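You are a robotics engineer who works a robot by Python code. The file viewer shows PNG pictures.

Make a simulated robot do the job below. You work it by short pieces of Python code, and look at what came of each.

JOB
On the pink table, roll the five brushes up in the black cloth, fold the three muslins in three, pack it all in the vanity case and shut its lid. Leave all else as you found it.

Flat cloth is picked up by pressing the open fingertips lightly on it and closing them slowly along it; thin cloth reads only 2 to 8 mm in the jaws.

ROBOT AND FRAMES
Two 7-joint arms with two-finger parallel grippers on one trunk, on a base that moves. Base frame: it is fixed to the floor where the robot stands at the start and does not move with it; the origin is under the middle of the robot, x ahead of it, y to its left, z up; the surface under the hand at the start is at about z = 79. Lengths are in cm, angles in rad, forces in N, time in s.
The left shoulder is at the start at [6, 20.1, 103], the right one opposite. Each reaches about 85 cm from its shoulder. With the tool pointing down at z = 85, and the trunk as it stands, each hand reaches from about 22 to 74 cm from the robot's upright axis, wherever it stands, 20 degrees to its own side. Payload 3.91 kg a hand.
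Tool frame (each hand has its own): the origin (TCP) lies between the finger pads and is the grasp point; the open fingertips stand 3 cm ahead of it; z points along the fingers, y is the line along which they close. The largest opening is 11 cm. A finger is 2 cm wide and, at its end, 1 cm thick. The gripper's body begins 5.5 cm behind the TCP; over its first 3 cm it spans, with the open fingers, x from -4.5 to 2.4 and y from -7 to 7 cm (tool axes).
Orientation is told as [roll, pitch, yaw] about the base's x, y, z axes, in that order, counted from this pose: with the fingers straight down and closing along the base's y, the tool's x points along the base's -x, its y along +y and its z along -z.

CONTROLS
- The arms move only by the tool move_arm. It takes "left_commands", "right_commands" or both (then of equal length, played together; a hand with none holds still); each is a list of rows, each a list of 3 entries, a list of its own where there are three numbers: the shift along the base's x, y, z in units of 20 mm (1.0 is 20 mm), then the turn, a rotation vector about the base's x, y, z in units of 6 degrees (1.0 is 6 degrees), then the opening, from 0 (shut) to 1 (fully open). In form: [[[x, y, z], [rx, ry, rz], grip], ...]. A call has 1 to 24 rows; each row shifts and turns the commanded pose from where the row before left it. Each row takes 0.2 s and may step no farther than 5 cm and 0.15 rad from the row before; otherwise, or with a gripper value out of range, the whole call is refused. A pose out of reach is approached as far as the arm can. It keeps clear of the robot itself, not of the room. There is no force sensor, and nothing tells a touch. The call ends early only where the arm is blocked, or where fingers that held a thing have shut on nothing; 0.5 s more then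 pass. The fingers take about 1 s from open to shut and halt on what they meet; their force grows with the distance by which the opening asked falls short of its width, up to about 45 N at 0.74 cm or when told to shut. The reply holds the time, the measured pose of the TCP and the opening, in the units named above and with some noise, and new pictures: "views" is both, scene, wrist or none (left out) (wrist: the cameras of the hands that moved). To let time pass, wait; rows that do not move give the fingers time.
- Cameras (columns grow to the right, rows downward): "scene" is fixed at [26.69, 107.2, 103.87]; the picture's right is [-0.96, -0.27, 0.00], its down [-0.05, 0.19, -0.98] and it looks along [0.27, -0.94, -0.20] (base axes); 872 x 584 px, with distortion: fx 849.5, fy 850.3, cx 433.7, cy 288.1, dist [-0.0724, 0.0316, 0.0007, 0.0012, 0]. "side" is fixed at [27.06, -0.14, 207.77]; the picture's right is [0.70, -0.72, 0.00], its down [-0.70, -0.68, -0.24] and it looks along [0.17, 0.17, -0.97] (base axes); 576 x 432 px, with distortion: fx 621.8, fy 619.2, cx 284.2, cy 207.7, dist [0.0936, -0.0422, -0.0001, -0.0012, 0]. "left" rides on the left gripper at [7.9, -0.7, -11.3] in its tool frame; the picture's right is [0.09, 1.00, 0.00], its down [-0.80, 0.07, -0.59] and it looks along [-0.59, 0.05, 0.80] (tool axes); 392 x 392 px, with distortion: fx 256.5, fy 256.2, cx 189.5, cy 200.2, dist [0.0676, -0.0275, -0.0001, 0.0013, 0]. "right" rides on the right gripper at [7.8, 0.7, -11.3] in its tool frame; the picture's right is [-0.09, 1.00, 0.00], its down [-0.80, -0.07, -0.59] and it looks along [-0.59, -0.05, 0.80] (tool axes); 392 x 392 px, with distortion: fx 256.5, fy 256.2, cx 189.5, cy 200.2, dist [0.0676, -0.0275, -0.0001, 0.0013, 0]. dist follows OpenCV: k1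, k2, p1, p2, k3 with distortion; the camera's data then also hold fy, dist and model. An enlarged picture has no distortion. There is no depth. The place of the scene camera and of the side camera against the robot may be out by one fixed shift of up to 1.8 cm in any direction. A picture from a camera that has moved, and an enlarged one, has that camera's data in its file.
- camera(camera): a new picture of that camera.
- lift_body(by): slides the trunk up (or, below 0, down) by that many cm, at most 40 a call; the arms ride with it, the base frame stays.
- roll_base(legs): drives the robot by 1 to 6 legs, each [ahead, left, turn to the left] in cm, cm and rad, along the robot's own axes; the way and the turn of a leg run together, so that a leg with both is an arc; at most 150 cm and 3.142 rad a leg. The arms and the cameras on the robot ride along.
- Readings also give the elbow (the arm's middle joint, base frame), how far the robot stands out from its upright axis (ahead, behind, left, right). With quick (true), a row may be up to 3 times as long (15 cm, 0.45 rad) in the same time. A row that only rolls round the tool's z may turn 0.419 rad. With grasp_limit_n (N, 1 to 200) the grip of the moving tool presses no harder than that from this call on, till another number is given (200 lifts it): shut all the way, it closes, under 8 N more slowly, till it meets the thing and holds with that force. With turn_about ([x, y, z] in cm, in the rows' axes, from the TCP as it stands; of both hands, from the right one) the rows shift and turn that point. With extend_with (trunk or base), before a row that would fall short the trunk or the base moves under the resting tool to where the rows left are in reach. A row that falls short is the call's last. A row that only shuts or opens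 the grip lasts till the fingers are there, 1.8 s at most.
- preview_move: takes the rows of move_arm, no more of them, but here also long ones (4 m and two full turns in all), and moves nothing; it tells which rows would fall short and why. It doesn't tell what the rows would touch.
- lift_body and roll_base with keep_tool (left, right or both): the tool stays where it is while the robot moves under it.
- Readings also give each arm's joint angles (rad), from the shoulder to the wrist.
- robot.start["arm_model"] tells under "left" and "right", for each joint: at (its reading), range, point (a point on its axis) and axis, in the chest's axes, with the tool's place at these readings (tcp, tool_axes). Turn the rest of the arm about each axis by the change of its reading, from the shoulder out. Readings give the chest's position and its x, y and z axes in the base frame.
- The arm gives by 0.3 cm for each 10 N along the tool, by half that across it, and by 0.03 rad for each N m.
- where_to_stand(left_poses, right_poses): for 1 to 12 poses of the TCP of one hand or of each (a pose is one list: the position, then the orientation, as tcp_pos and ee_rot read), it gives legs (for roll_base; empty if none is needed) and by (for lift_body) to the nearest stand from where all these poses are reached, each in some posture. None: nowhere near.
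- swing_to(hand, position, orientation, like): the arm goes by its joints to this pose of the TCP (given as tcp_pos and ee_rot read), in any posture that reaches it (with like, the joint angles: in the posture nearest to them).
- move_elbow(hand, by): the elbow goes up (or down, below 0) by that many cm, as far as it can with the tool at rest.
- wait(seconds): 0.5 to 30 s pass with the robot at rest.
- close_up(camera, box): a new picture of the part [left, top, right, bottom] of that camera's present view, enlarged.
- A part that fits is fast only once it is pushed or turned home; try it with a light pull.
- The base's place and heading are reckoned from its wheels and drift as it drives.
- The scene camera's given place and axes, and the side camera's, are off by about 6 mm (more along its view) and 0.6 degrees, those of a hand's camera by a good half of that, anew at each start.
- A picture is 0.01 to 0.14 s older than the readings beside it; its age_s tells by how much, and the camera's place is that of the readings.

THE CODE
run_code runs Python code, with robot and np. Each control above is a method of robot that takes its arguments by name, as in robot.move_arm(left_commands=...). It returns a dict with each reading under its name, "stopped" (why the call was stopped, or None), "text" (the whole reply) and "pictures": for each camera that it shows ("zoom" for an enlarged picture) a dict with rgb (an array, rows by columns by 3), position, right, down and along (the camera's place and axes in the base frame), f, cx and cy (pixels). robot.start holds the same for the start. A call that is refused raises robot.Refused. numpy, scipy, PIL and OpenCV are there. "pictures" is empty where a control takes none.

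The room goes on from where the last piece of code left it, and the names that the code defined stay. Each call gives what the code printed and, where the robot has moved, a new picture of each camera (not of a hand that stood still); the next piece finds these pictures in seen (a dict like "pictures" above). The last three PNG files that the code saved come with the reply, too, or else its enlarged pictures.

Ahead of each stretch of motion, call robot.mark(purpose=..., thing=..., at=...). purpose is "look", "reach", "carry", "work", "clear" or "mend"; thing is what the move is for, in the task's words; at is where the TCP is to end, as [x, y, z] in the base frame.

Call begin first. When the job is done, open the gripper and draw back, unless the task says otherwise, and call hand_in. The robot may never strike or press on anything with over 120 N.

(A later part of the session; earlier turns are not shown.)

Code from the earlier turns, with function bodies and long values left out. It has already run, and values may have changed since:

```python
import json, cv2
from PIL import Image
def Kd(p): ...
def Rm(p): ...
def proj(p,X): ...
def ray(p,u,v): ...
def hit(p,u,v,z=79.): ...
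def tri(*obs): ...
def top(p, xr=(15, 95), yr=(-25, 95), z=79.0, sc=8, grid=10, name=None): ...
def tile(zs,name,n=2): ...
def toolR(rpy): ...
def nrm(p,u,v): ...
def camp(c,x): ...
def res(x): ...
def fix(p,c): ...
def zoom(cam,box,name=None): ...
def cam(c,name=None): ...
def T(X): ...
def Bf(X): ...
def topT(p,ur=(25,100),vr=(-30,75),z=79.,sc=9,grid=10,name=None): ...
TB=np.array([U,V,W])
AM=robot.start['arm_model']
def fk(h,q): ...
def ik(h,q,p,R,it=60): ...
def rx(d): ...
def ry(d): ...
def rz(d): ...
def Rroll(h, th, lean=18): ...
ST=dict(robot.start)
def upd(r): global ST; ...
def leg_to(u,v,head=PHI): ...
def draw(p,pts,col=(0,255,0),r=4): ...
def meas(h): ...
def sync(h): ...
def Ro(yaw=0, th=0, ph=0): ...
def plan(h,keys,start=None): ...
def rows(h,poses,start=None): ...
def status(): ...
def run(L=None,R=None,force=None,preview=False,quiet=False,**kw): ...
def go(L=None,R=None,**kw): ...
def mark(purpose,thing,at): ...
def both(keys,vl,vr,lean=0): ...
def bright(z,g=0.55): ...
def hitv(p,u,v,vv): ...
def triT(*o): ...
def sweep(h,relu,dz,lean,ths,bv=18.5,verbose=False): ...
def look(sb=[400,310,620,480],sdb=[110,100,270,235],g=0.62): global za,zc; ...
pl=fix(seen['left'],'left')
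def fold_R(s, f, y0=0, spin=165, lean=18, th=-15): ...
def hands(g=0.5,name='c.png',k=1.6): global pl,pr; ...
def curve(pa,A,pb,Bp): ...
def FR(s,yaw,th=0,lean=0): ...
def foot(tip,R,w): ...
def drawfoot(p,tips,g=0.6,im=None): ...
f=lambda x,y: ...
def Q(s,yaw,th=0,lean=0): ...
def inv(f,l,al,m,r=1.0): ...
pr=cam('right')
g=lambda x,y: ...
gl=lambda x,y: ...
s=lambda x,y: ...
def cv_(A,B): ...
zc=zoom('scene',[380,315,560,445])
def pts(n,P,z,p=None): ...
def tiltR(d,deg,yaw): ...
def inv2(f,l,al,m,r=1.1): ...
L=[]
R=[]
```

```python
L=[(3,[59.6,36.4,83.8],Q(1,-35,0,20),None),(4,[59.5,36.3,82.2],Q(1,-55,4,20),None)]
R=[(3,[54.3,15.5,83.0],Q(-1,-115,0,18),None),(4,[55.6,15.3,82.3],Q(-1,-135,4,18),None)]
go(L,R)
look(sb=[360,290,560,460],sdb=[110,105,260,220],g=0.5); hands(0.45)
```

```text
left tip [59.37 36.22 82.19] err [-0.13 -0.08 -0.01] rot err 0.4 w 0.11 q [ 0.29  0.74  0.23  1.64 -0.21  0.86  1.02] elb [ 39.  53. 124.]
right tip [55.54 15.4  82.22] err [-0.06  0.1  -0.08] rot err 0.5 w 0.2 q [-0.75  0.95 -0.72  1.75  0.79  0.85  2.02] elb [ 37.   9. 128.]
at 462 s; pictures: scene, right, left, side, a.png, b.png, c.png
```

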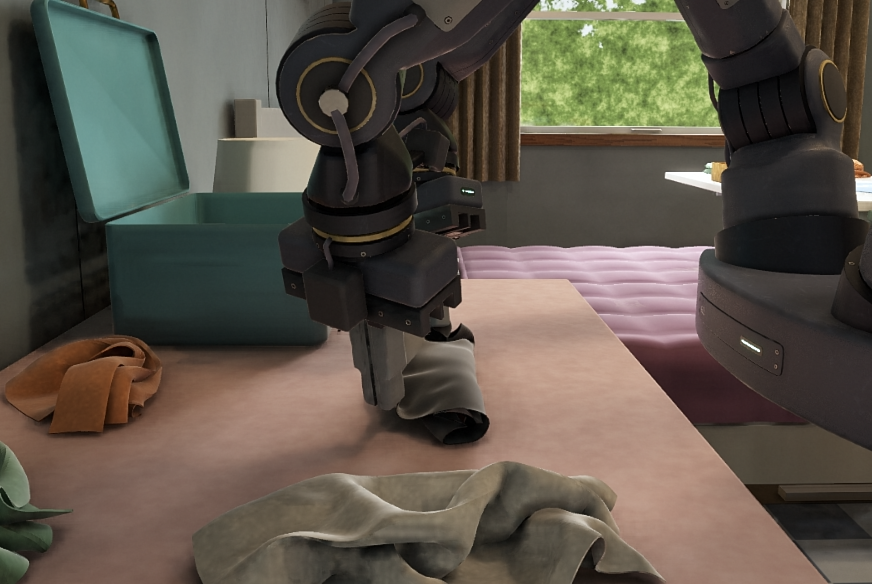

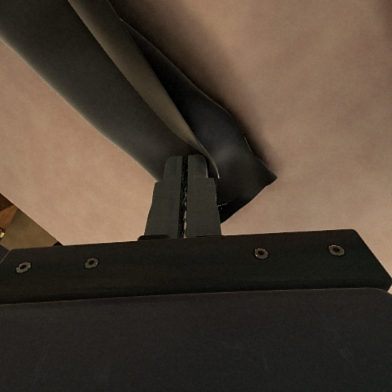

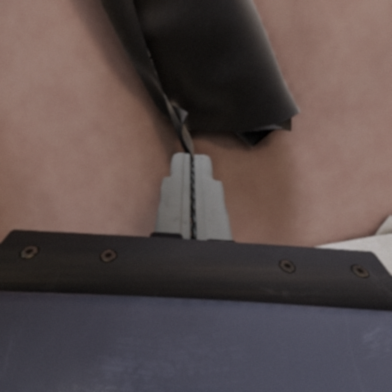

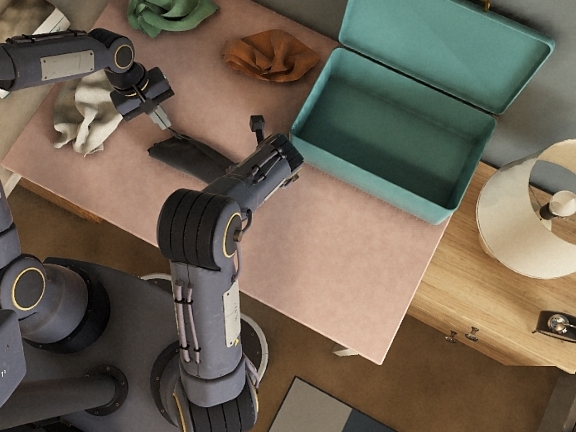

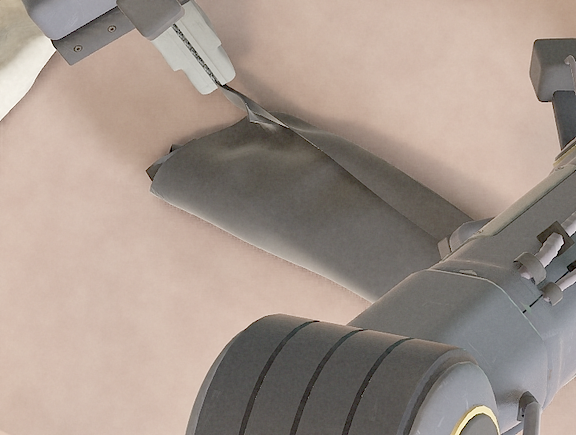

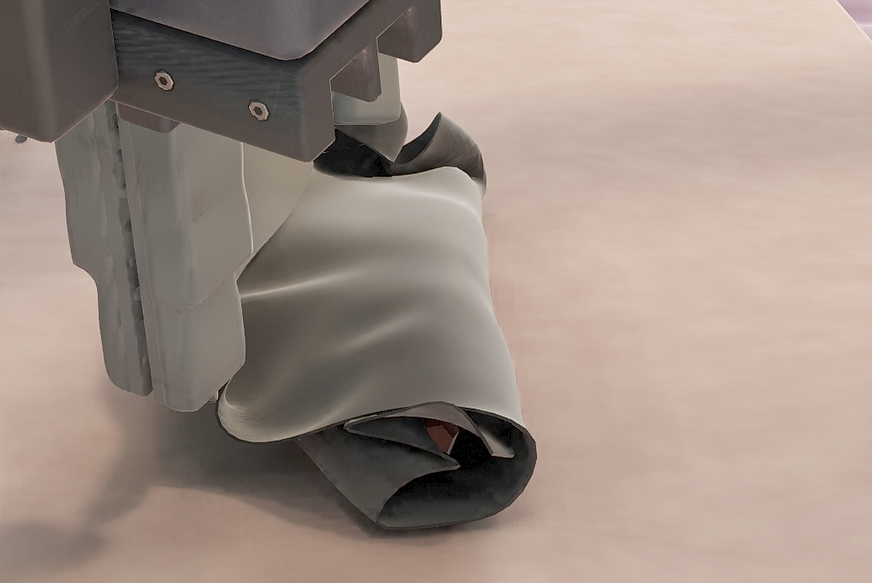

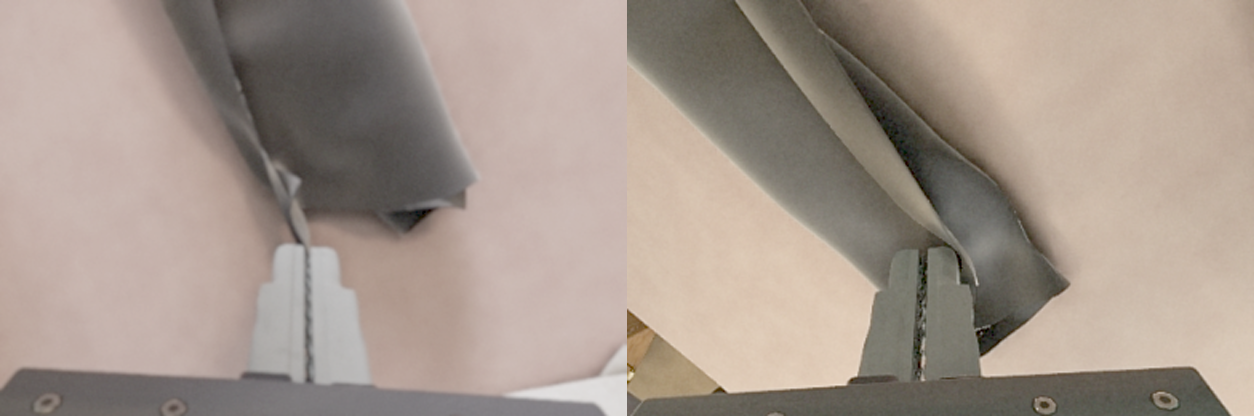

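```python
L=[(4,[59.4,36.2,80.6],Q(1,-60,4,20),None),(2,[59.5,36.5,80.8],None,2.2)]
R=[(4,[56.3,15.2,81.5],Q(-1,-138,4,18),None),(2,[56.4,14.9,81.6],None,2.2)]
go(L,R,force=200,quiet=True)
mark('clear','black cloth',[54,35,86])
L=[(3,[59.8,37.8,84],Q(1,-52,3,17),2.6),(7,[53.5,35,86.5],Q(1,0,0,6),5)]
R=[(3,[56.2,13.6,85],Q(-1,-128,2,15),2.6),(7,[51,17,87],Q(-1,-72,0,6),5)]
go(L,R,force=200)
look(sb=[360,290,560,460],sdb=[110,105,260,220],g=0.5); hands(0.45)
```

```text
left tip [53.38 35.   86.57] err [-0.12 -0.    0.07] rot err 0.5 w 4.97 q [ 0.19  0.52  0.34  1.93 -0.58  0.83  0.53] elb [ 33.  51. 129.]
right tip [50.92 17.01 87.  ] err [-0.08  0.01 -0.  ] rot err 0.2 w 4.96 q [-0.99  0.79 -0.68  1.87  0.35  0.76  1.43] elb [ 30.   9. 132.]
at 466 s; pictures: scene, right, left, side, a.png, b.png, c.png
```

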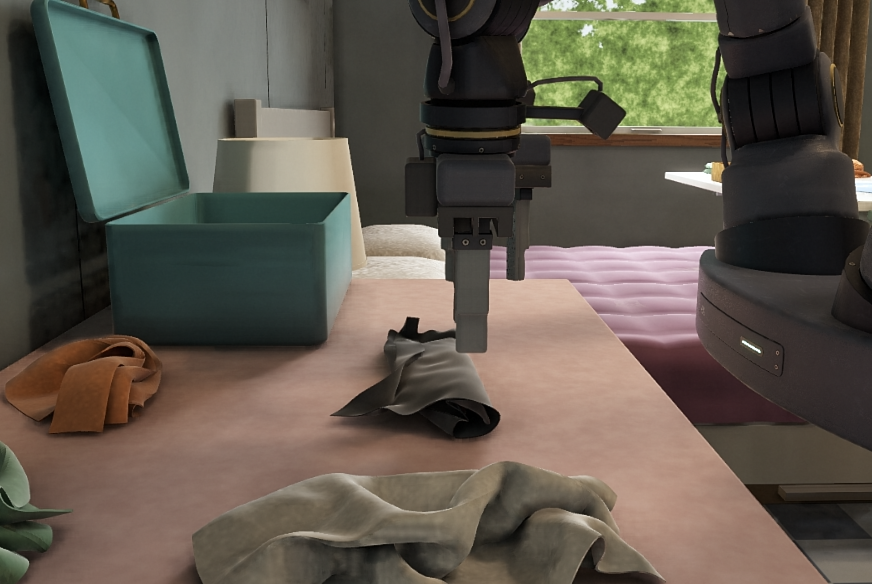

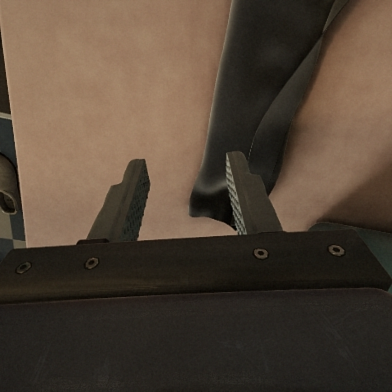

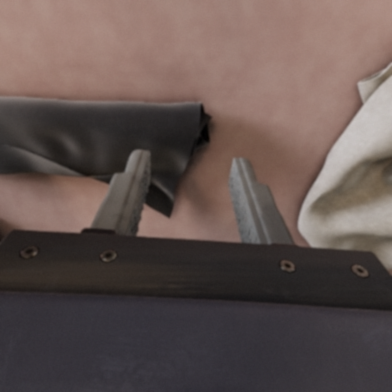

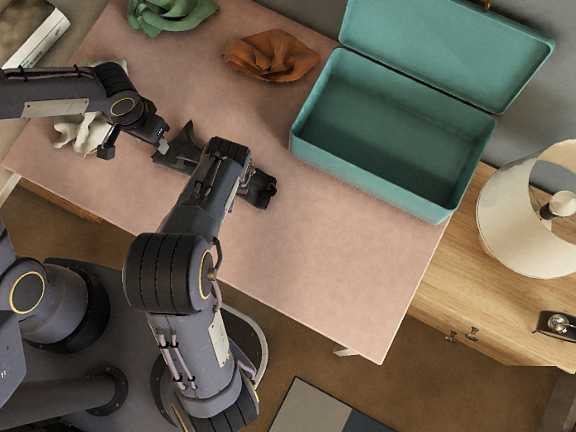

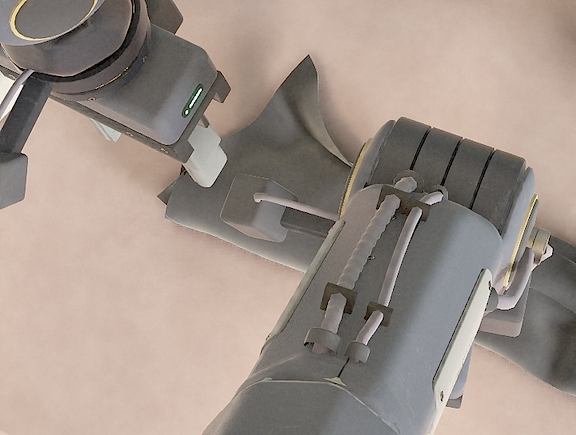

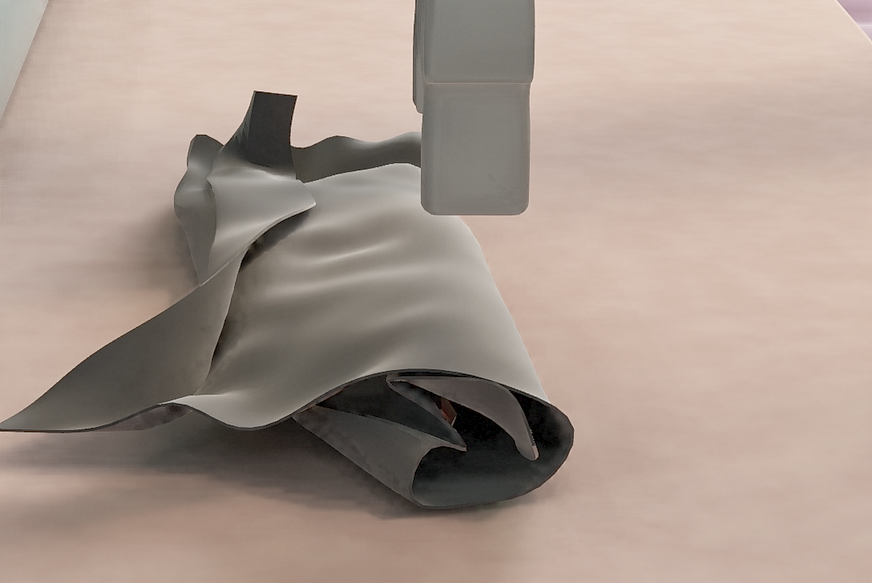

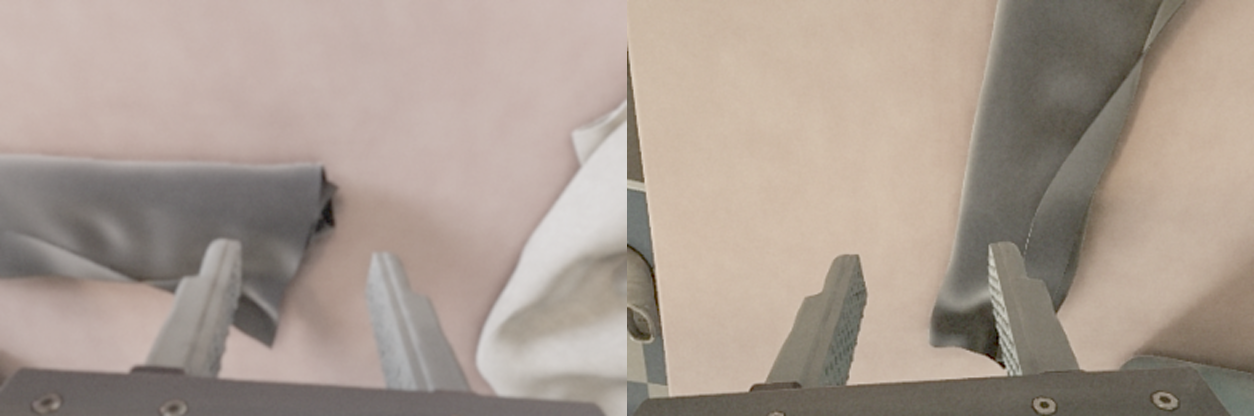

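```python
A=[f(1170,20),f(1143,57),f(1110,88),f(1075,130),f(1045,180),f(1031,235)]
for a,(X,e) in zip(A,curve(pr,A,zc,[(0,430),(90,355),(200,285),(243,252),(265,227),(315,207),(300,180)])): print('lip edge',X.round(2),round(e,2))
for p in[(1135,100),(1105,180),(1085,240),(1065,305)]: print('rear',T(hit(pr,*f(*p),80.5)).round(1))
for p in[(997,0),(978,120),(955,260),(932,320),(932,345)]: print('front',T(hit(pr,*f(*p),80.2)).round(1))
for p in[(0,155),(150,160),(322,165),(338,187),(333,230),(273,347),(0,280),(140,285)]: print(p,T(hit(pl,p[0]/1.6,p[1]/1.6,80.2)).round(1))
print('red',hitv(zc,447,412,32),hitv(zc,447,412,33))
sd=zoom('side',[140,100,300,220]); Image.fromarray(bright(sd,0.5)).save('a.png')
```

```text
lip edge [58.45 27.24 81.95] 0.0
lip edge [57.93 25.89 82.14] 0.0
lip edge [57.08 24.63 82.23] 0.0
lip edge [56.52 22.84 81.9 ] 0.09
lip edge [56.39 20.44 81.18] 0.23
lip edge [56.67 17.54 80.58] 0.0
rear [59.1 24.5 80.5]
rear [59.3 21.  80.5]
rear [59.7 17.9 80.5]
rear [60.2 13.8 80.5]
front [51.8 26.6 80.2]
front [52.3 22.2 80.2]
front [53.1 15.1 80.2]
front [52.7 11.  80.2]
front [53.1  9.2 80.2]
(0, 155) [52.6 18.8 80.2]
(150, 160) [52.  26.5 80.2]
(322, 165) [51.2 35.  80.2]
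(338, 187) [52.2 35.9 80.2]
(333, 230) [54.4 35.9 80.2]
(273, 347) [63.1 33.  80.2]
(0, 280) [60.4 16.  80.2]
(140, 285) [59.4 24.8 80.2]
red [53.66 32.   79.75] [53.71 33.   80.11]
at 466 s; pictures: a.png
```

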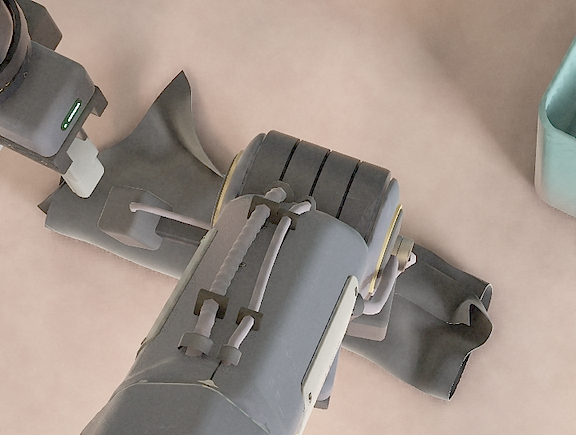

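```python
mark('work','black cloth: smooth the end over the roll',[60.8,21.5,80.4])
L=[(10,[50,48,93],Q(1,0,0,0),4)]
R=[(10,[54.3,21.3,83.3],Q(-1,0,0,0),4.6)]
go(L,R,force=200,quiet=True)
go(None,[(3,[54.9,21.3,81.4],None,None),(7,[60.0,21.3,81.45],None,None),(3,[61.6,21.3,80.3],None,None),(3,[62.3,21,83.5],None,None)])
look(sb=[320,290,540,460],sdb=[130,100,300,225],g=0.5); hands(0.45)
```

```text
left tip [49.87 48.   93.04] err [-0.13 -0.    0.04] rot err 0.3 w 4.07 q [ 0.41  0.22  0.3   1.94 -0.5   1.    0.16] elb [ 24.  52. 133.]
right tip [62.24 21.03 83.46] err [-0.06  0.03 -0.04] rot err 0.7 w 4.56 q [-0.69  1.07 -0.37  1.32  0.01  0.96  0.47] elb [ 39.  10. 125.]
at 473 s; pictures: scene, right, left, side, a.png, b.png, c.png
```

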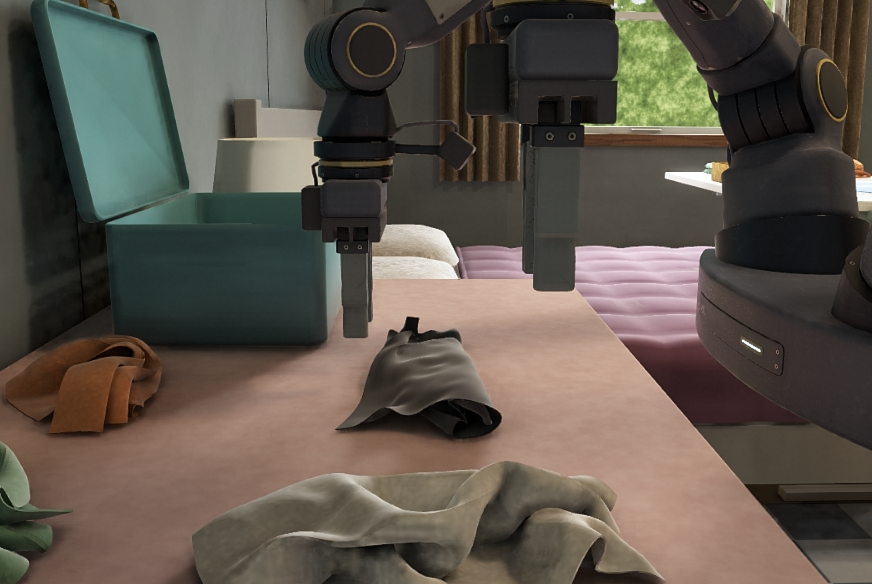

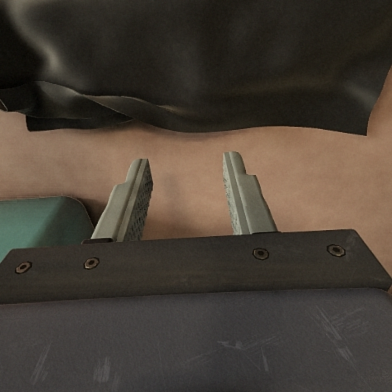

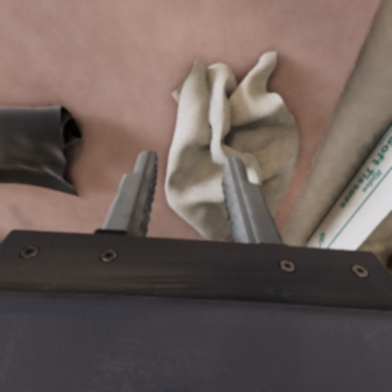

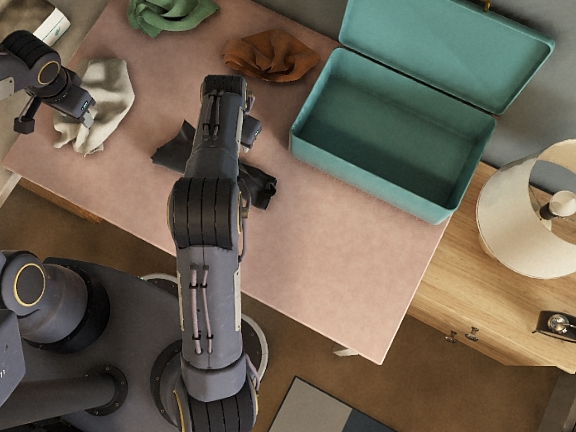

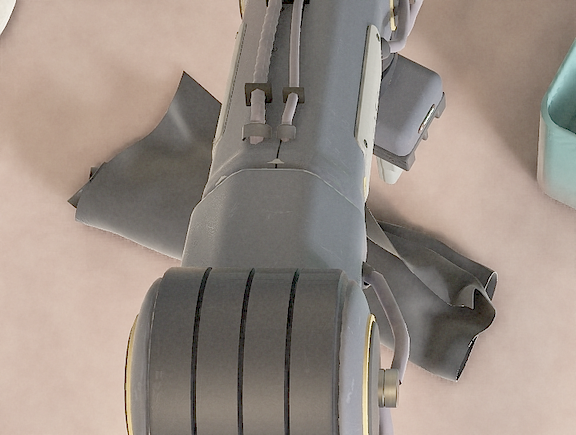

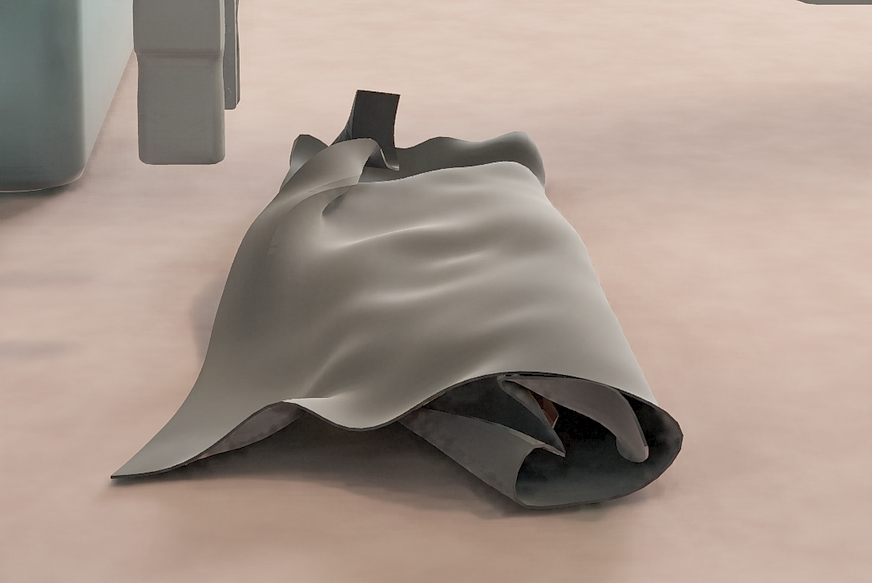

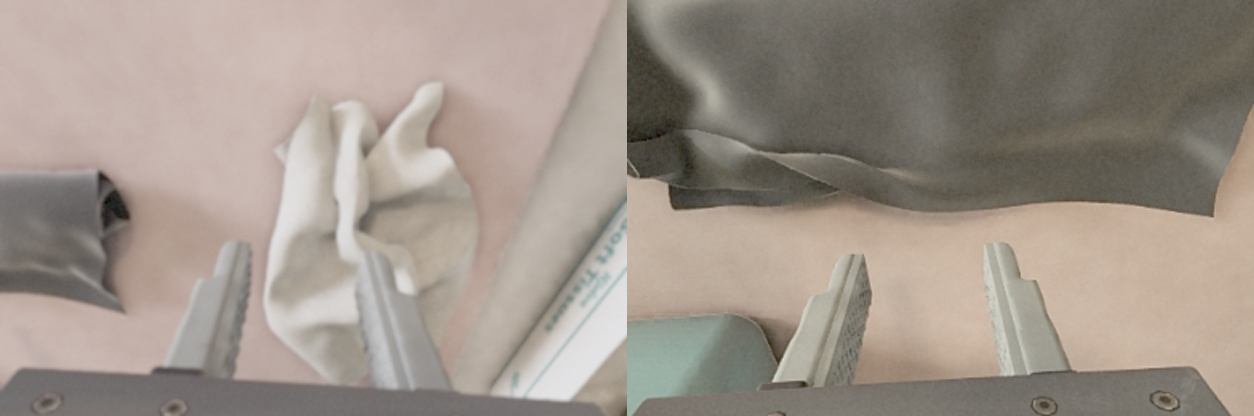

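```python
status()
```

```text
left tip [49.87 48.   93.04] err [-0.13 -0.    0.04] rot err 0.3 w 4.07 q [ 0.41  0.22  0.3   1.94 -0.5   1.    0.16] elb [ 24.  52. 133.]
right tip [62.24 21.03 83.46] err [-0.06  0.03 -0.04] rot err 0.7 w 4.56 q [-0.69  1.07 -0.37  1.32  0.01  0.96  0.47] elb [ 39.  10. 125.]
at 473 s; pictures: none, as the robot has not moved
```

```python
ps=cam('side'); pc=cam('scene')
zs=zoom('side',[60,0,460,300])
im=topT(ps,ur=(28,100),vr=(-30,70),z=79.5,sc=10,grid=10,name='a.png')
Image.fromarray(bright(pc,0.8)).save('b.png')
Image.fromarray(bright(ps,0.7)).resize((1152,864),Image.BICUBIC).save('c.png')
```

```text
at 473 s; pictures: a.png, b.png, c.png
```

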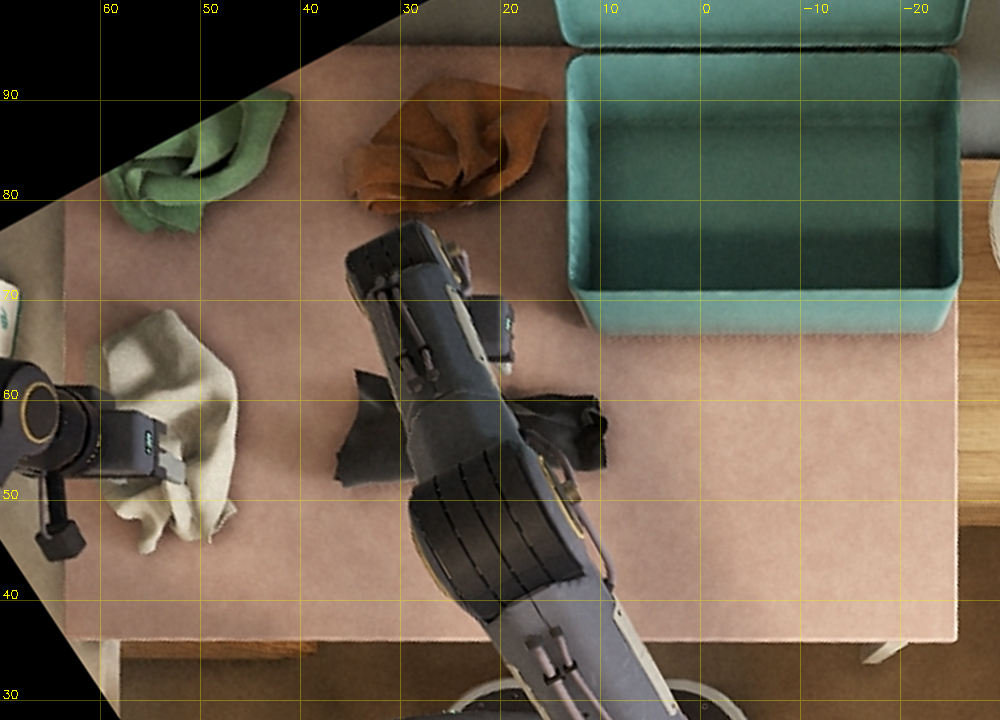

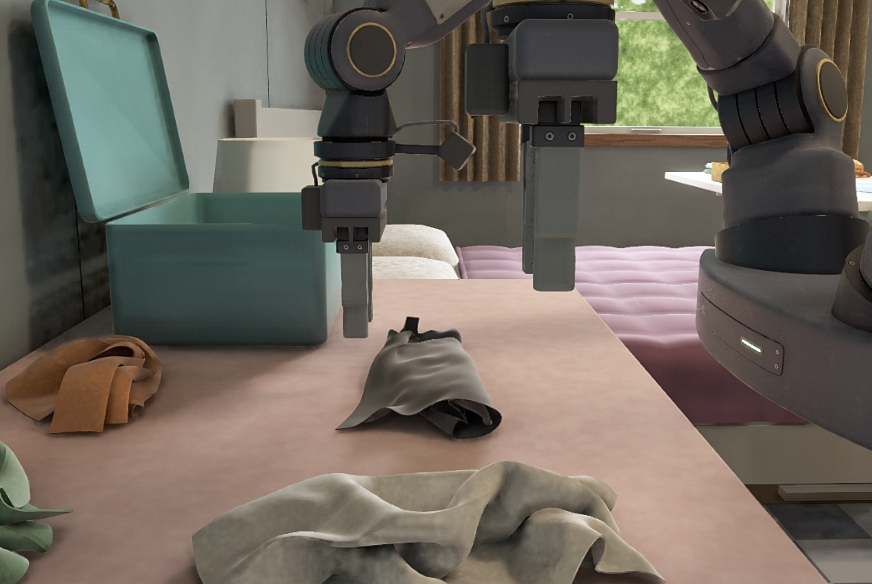

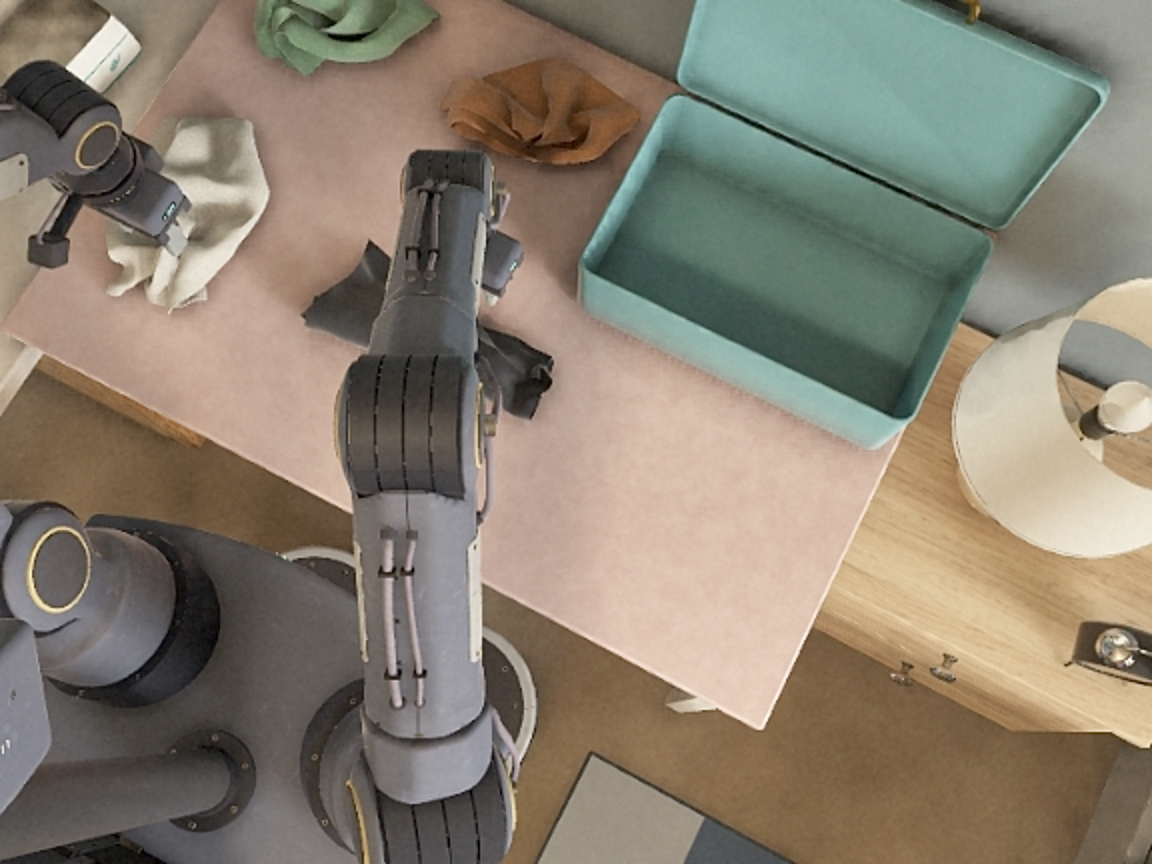

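```python
pl=cam('left')
Image.fromarray(bright(pl,0.9)).resize((980,980),Image.BICUBIC).save('c.png')
za=zoom('side',[40,45,160,165]); Image.fromarray(bright(za,0.9)).save('a.png')
zc=zoom('scene',[180,420,700,584]); Image.fromarray(bright(zc,0.8)).save('b.png')
print(za['rgb'].shape,zc['rgb'].shape)
```

```text
(435, 576, 3) (583, 872, 3)
at 473 s; pictures: c.png, a.png, b.png
```

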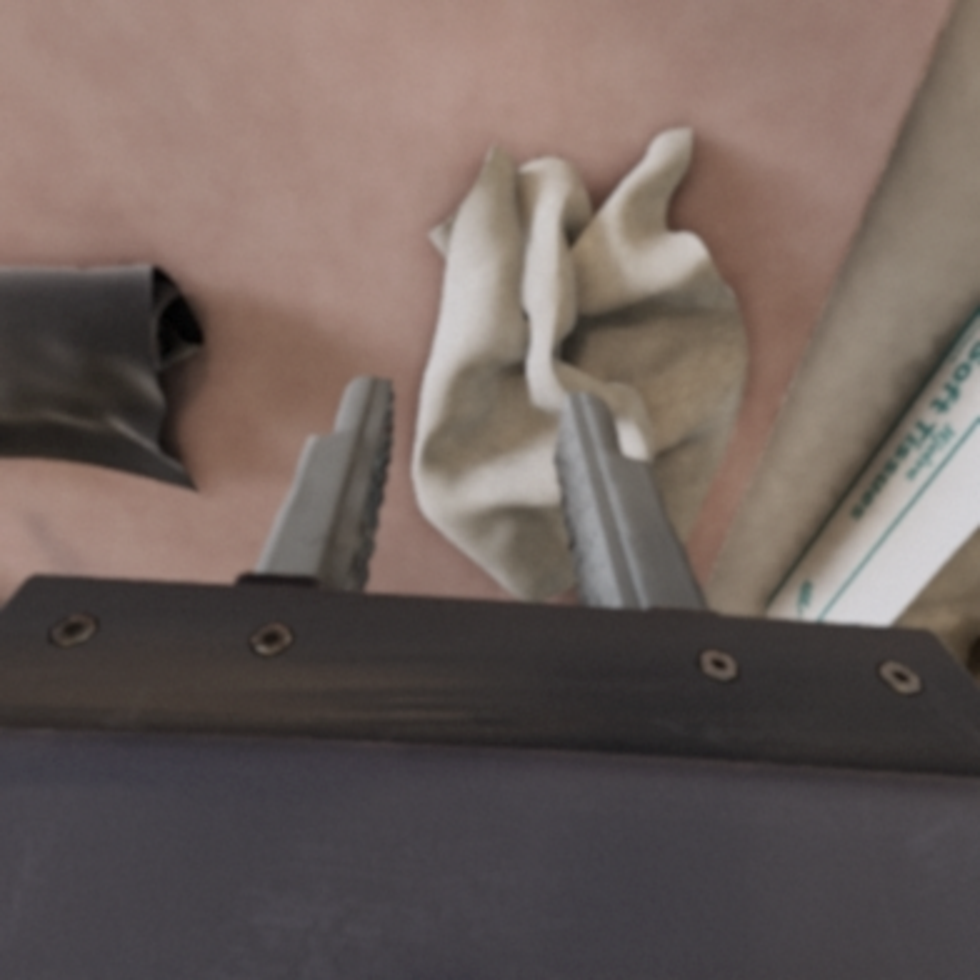

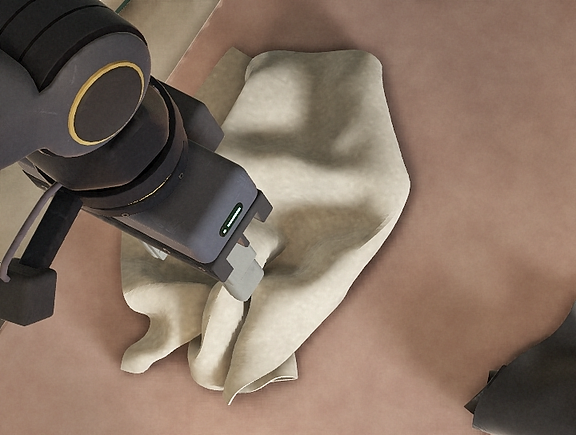

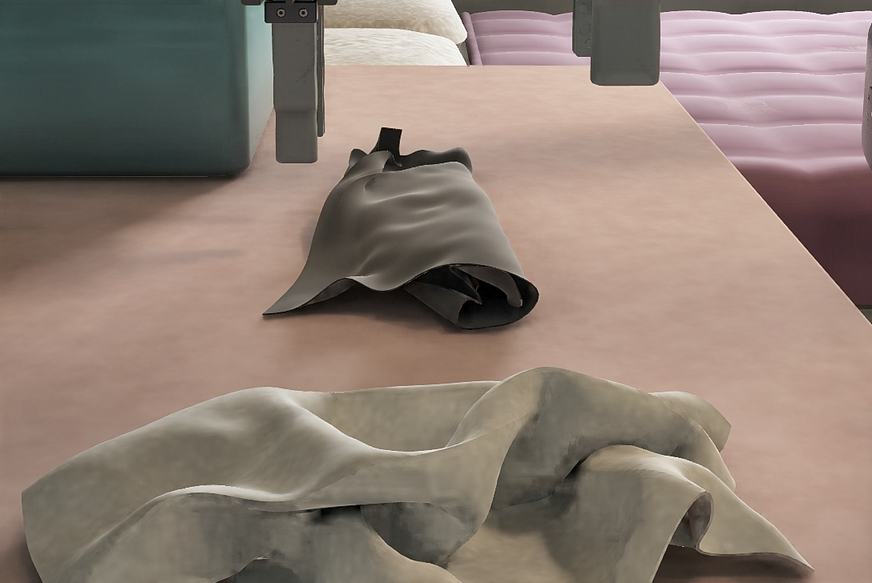

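```python
zl=zoom('left',[160,35,310,135]); Image.fromarray(bright(zl,1.0)).resize((zl['rgb'].shape[1]*2,zl['rgb'].shape[0]*2),Image.BICUBIC).save('c.png')
za=zoom('side',[48,105,138,172]); Image.fromarray(bright(za,1.0)).resize((1152,870),Image.BICUBIC).save('a.png')
zc=zoom('scene',[480,450,680,584]); Image.fromarray(bright(zc,0.8)).save('b.png')
print(zl['rgb'].shape,za['rgb'].shape,zc['rgb'].shape)
```

```text
(392, 392, 3) (435, 576, 3) (583, 872, 3)
at 473 s; pictures: c.png, a.png, b.png
```

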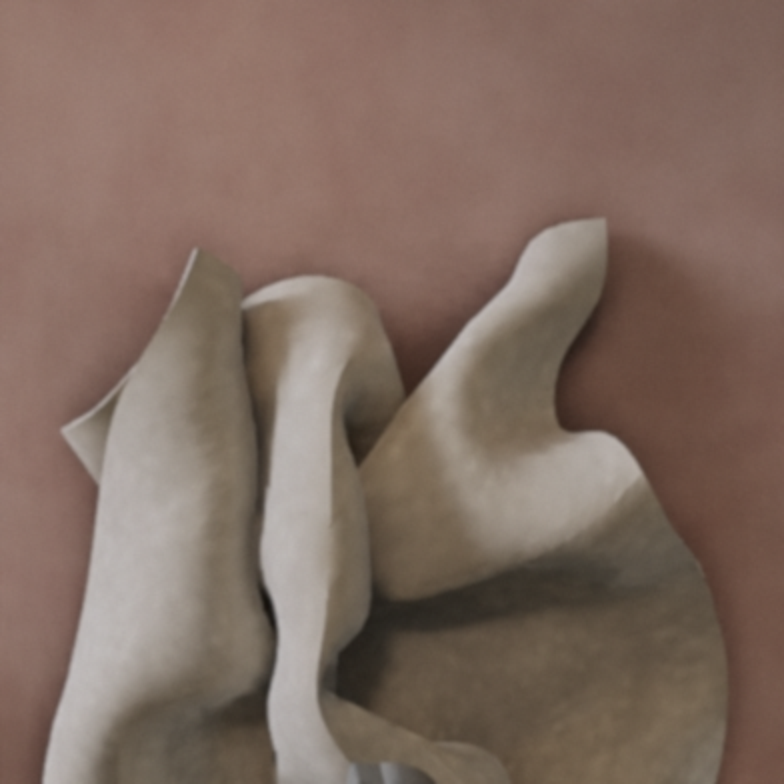

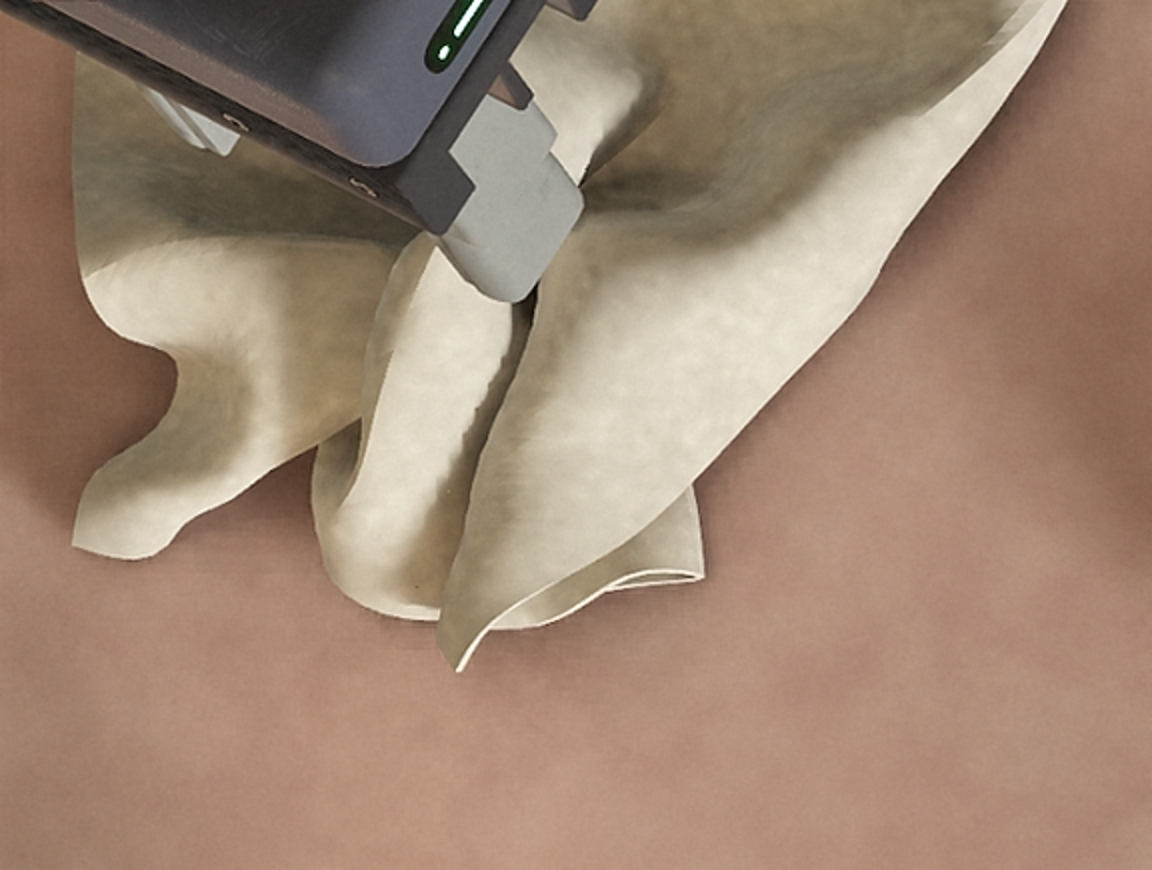

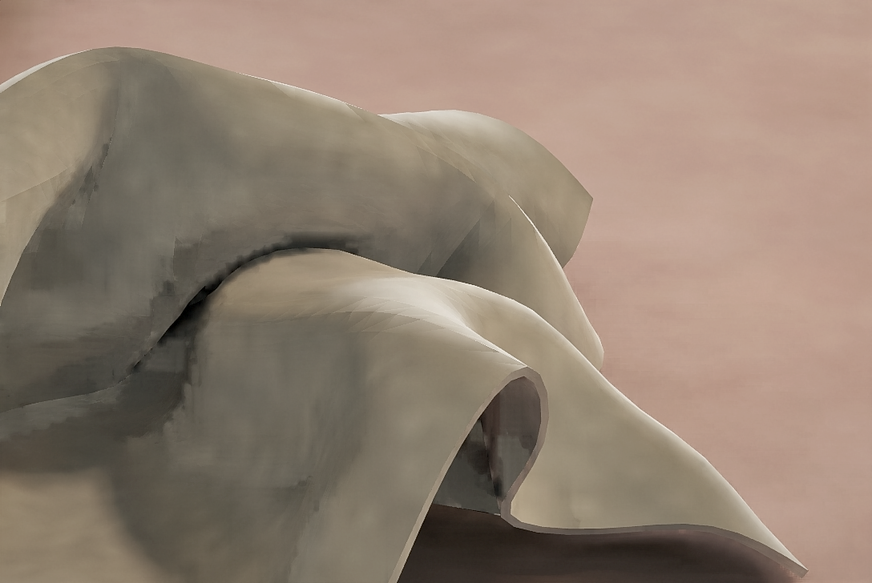

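```python
np.set_printoptions(precision=2,suppress=True)
print('A',triT((za,36.5,272.5),(zl,303,109),(zc,805,572)))
print('B',triT((za,229,335),(zl,97.5,124),(zc,592,200)))
print('A edge to D'); 
for X,e in curve(zc,[(770,548),(735,532),(690,526),(620,530),(550,531),(507,517),(535,450),(545,400),(525,372)],za,np.array([(73,545),(78,510),(90,480),(120,452),(150,432),(170,405),(177,375),(165,350),(130,340),(100,315),(85,280)])/2): print(X,round(e,2))
print('A edge to B')
for X,e in curve(za,np.array([(100,553),(135,558),(165,547),(185,520),(230,497),(270,468),(315,447)])/2,zl,np.array([(606,218),(570,221),(540,231),(522,252),(512,280),(470,322),(405,400),(360,465)])/2): print(X,round(e,2))
print('B edge to C')
for X,e in curve(zc,[(570,170),(540,143),(500,120),(450,110),(390,114)],za,np.array([(458,670),(470,650),(485,628),(520,600),(600,555),(650,520),(690,485),(780,390)])/2): print(X,round(e,2))
print('B edge to A')
for X,e in curve(zc,[(585,230),(565,265)],zl,np.array([(195,248),(220,262),(243,280),(243,305)])/2): print(X,round(e,2))
print('fold pt',triT((za,703/2,577/2),(zl,31,215)))
print('loop', triT((za,390/2,615/2),(zl,160,138)))
```

```text
A (array([44.66, 55.76, 79.23]), [0.15, 0.16, 0.04])
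B (array([45.57, 48.41, 80.42]), [0.13, 0.15, 0.08])
A edge to D
[45.13 55.97 79.63] 0.0
[45.53 55.97 79.83] 0.0
[46.03 55.88 79.86] 0.0
[46.79 55.67 79.69] 0.0
[47.59 55.67 79.68] 0.0
[48.15 55.99 80.05] 0.02
[47.73 55.34 80.52] 0.0
[47.79 55.96 81.48] 0.0
[47.86 55.24 81.45] 0.0
A edge to B
[44.71 55.36 79.4 ] 0.0
[44.82 54.5  80.01] 0.0
[45.16 53.96 80.43] 0.0
[45.64 53.69 80.89] 0.0
[46.26 53.03 81.35] 0.01
[46.88 52.41 81.98] 0.0
[47.56 52.04 81.81] 0.0
B edge to C
[45.82 48.39 80.78] 0.0
[46.2  48.24 81.1 ] 0.0
[46.7  47.97 81.31] 0.0
[47.33 47.65 81.32] 0.01
[48.08 47.33 81.12] 0.0
B edge to A
[45.62 48.3  79.87] 0.06
[45.91 48.77 79.58] 0.0
fold pt (array([48.92, 46.06, 79.91]), [0.0, 0.0])
loop (array([46.06, 50.64, 79.14]), [0.01, 0.01])
at 473 s; pictures: none, as the robot has not moved
```

```python
import time
def chest(): return T(ST['chest position']), TB@np.array(ST['chest axes']).T
def simpath(h,path,q=None,dz=0,dxy=(0,0),show=4):
    c,Rc=chest(); c=c+[dxy[0],dxy[1],dz]
    q=np.array(ST[h+'_joint angles']) if q is None else q; rg=np.array(AM[h]['range']); worst=9
    for i,(p,R,g_) in enumerate(path):
        q,e=ik(h,q,Rc.T@(p-3*R[:,2]-c),Rc.T@R)
        mg=np.minimum(q-rg[:,0],rg[:,1]-q); worst=min(worst,mg.min())
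        if show and (i%show==show-1 or i==len(path)-1 or e>5e-3):
            P=fk(h,q)[2]; print(i,p.round(0),'q',q.round(2),'e %.3f'%e,'elb',(Rc@P[3]+c).round(0),'wr',(Rc@P[5]+c).round(0))
    return q,worst
Bw=np.array([45.57,48.41,80.42])
K=[(6,[45.5,48.4,79.5],Ro(0),2),(5,[46,48,90],Ro(20),0),(14,[52,46,118],Q(1,-90,0,50),0)]
q,w=simpath('left',plan('left',K)); print(w)
for th in(0,-20,-40):
  for lean in (30,45,60):
    K2=K[:2]+[(14,[52,44,118],Q(1,-90,th,lean),0)]
    q,w=simpath('left',plan('left',K2),show=0); print(th,lean,q.round(2),round(w,2))
```

```text
3 [46. 48. 82.] q [ 0.48  0.35  0.19  2.15 -0.68  0.64  0.24] e 0.000 elb [ 28.  53. 131.] wr [ 47.  48. 106.]
7 [46. 48. 82.] q [ 0.46  0.34  0.15  2.18 -0.68  0.61  0.38] e 0.000 elb [ 28.  52. 131.] wr [ 46.  48. 106.]
11 [46. 48. 92.] q [ 0.44  0.12  0.21  2.04 -0.38  0.97  0.42] e 0.000 elb [ 22.  50. 134.] wr [ 47.  49. 116.]
15 [ 48.  47. 101.] q [ 0.46  0.12  0.2   1.71 -0.09  1.42  0.55] e 0.000 elb [ 22.  50. 134.] wr [ 51.  54. 124.]
19 [ 50.  47. 111.] q [0.48 0.17 0.18 1.4  0.16 1.75 0.85] e 0.000 elb [ 23.  51. 133.] wr [ 53.  59. 130.]
23 [ 52.  46. 117.] q [0.52 0.19 0.15 1.24 0.43 1.89 1.21] e 0.000 elb [ 24.  51. 133.] wr [ 53.  63. 133.]
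24 [ 52.  46. 118.] q [0.54 0.19 0.14 1.24 0.49 1.89 1.29] e 0.000 elb [ 24.  51. 133.] wr [ 52.  64. 133.]
0.11921549109731733
0 30 [0.37 0.11 0.22 1.26 0.16 1.79 1.47] 0.22
0 45 [0.47 0.15 0.16 1.28 0.42 1.83 1.35] 0.18
0 60 [0.57 0.2  0.13 1.33 0.65 1.88 1.26] 0.12
-20 30 [ 0.47 -0.1   0.21  1.51  0.3   1.48  1.18] 0.47
-20 45 [ 0.55 -0.01  0.14  1.48  0.54  1.6   1.01] 0.4
-20 60 [0.63 0.09 0.12 1.47 0.73 1.74 0.89] 0.26
-40 30 [ 0.53 -0.28  0.13  1.76  0.54  1.21  0.8 ] 0.47
-40 45 [ 0.6  -0.14  0.08  1.69  0.73  1.43  0.61] 0.47
-40 60 [0.68 0.02 0.08 1.61 0.86 1.64 0.5 ] 0.37
at 473 s; pictures: none, as the robot has not moved
```

```python
tip=[45.65,48.35,79.45]
mark('reach','white muslin',tip)
go([(5,[45.9,48.35,84],Ro(0),2.6),(4,tip,None,2.4)],force=200)
zl=zoom('left',[130,90,270,230]); 
zc=zoom('scene',[520,450,700,584]); 
tile([cv2.resize(bright(zl,0.9),(583,583),interpolation=cv2.INTER_CUBIC),bright(zc,0.8)],'a.png')
```

```text
left tip [45.52 48.35 79.52] err [-0.13  0.    0.07] rot err 0.3 w 2.57 q [ 0.46  0.45  0.15  2.18 -0.83  0.55  0.4 ] elb [ 30.  55. 129.]
right tip [62.26 21.03 83.46] err [-0.04  0.03 -0.04] rot err 0.7 w 4.56 q [-0.69  1.07 -0.37  1.32  0.01  0.96  0.47] elb [ 39.  10. 125.]
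at 475 s; pictures: scene, left, side, a.png
```

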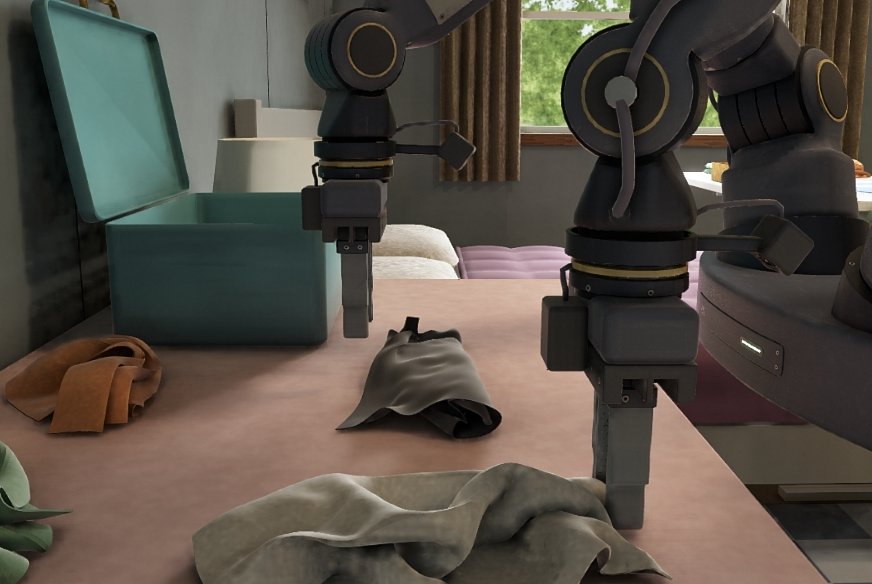

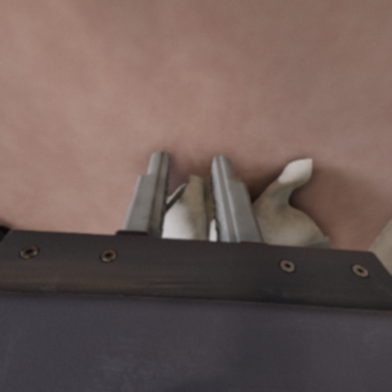

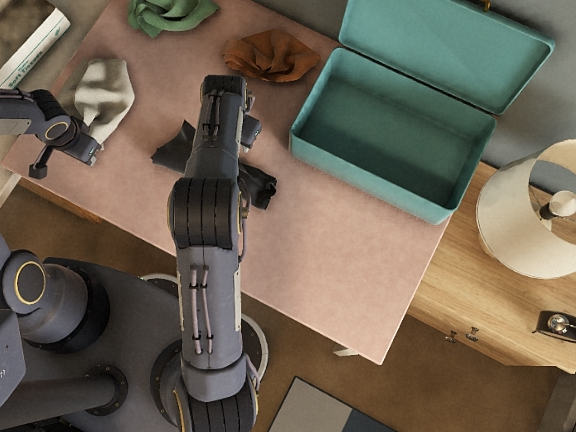

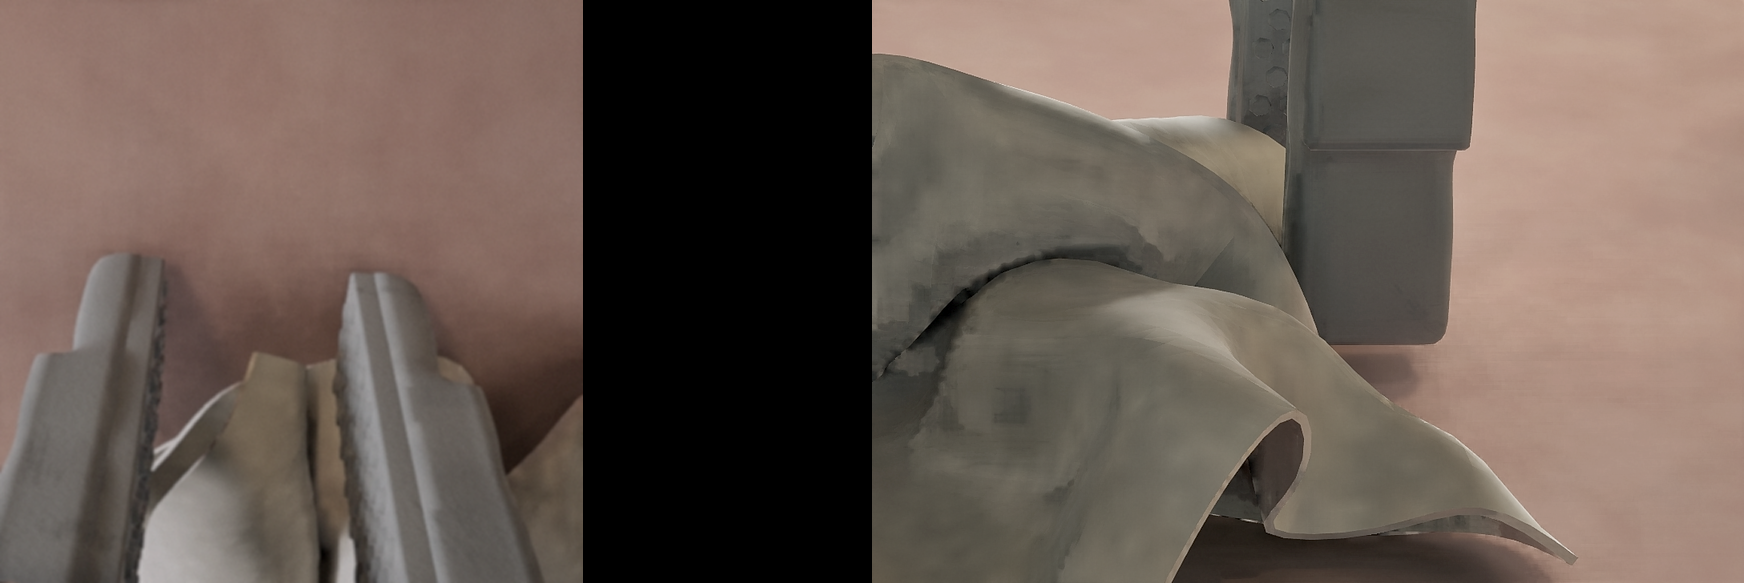

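```python
go([(4,[45.7,48.35,79.55],None,0.6),(2,None,None,0)],quiet=True); print(ST['left_width'])
top_=[52,45,118]
mark('carry','white muslin',top_)
go([(4,[46.5,48.2,86],Ro(15),0),(15,top_,Q(1,-90,-20,50),0)])
zc=zoom('scene',[300,0,700,584]); Image.fromarray(bright(zc,0.8)).save('b.png')
```

```text
0.16
left tip [ 51.87  44.96 117.96] err [-0.13 -0.04 -0.04] rot err 0.3 w 0.15 q [0.58 0.04 0.16 1.47 0.58 1.62 0.99] elb [ 18.  50. 134.]
right tip [62.26 21.03 83.45] err [-0.04  0.03 -0.05] rot err 0.7 w 4.56 q [-0.69  1.07 -0.37  1.32  0.01  0.96  0.47] elb [ 39.  10. 125.]
at 483 s; pictures: scene, left, side, b.png
```

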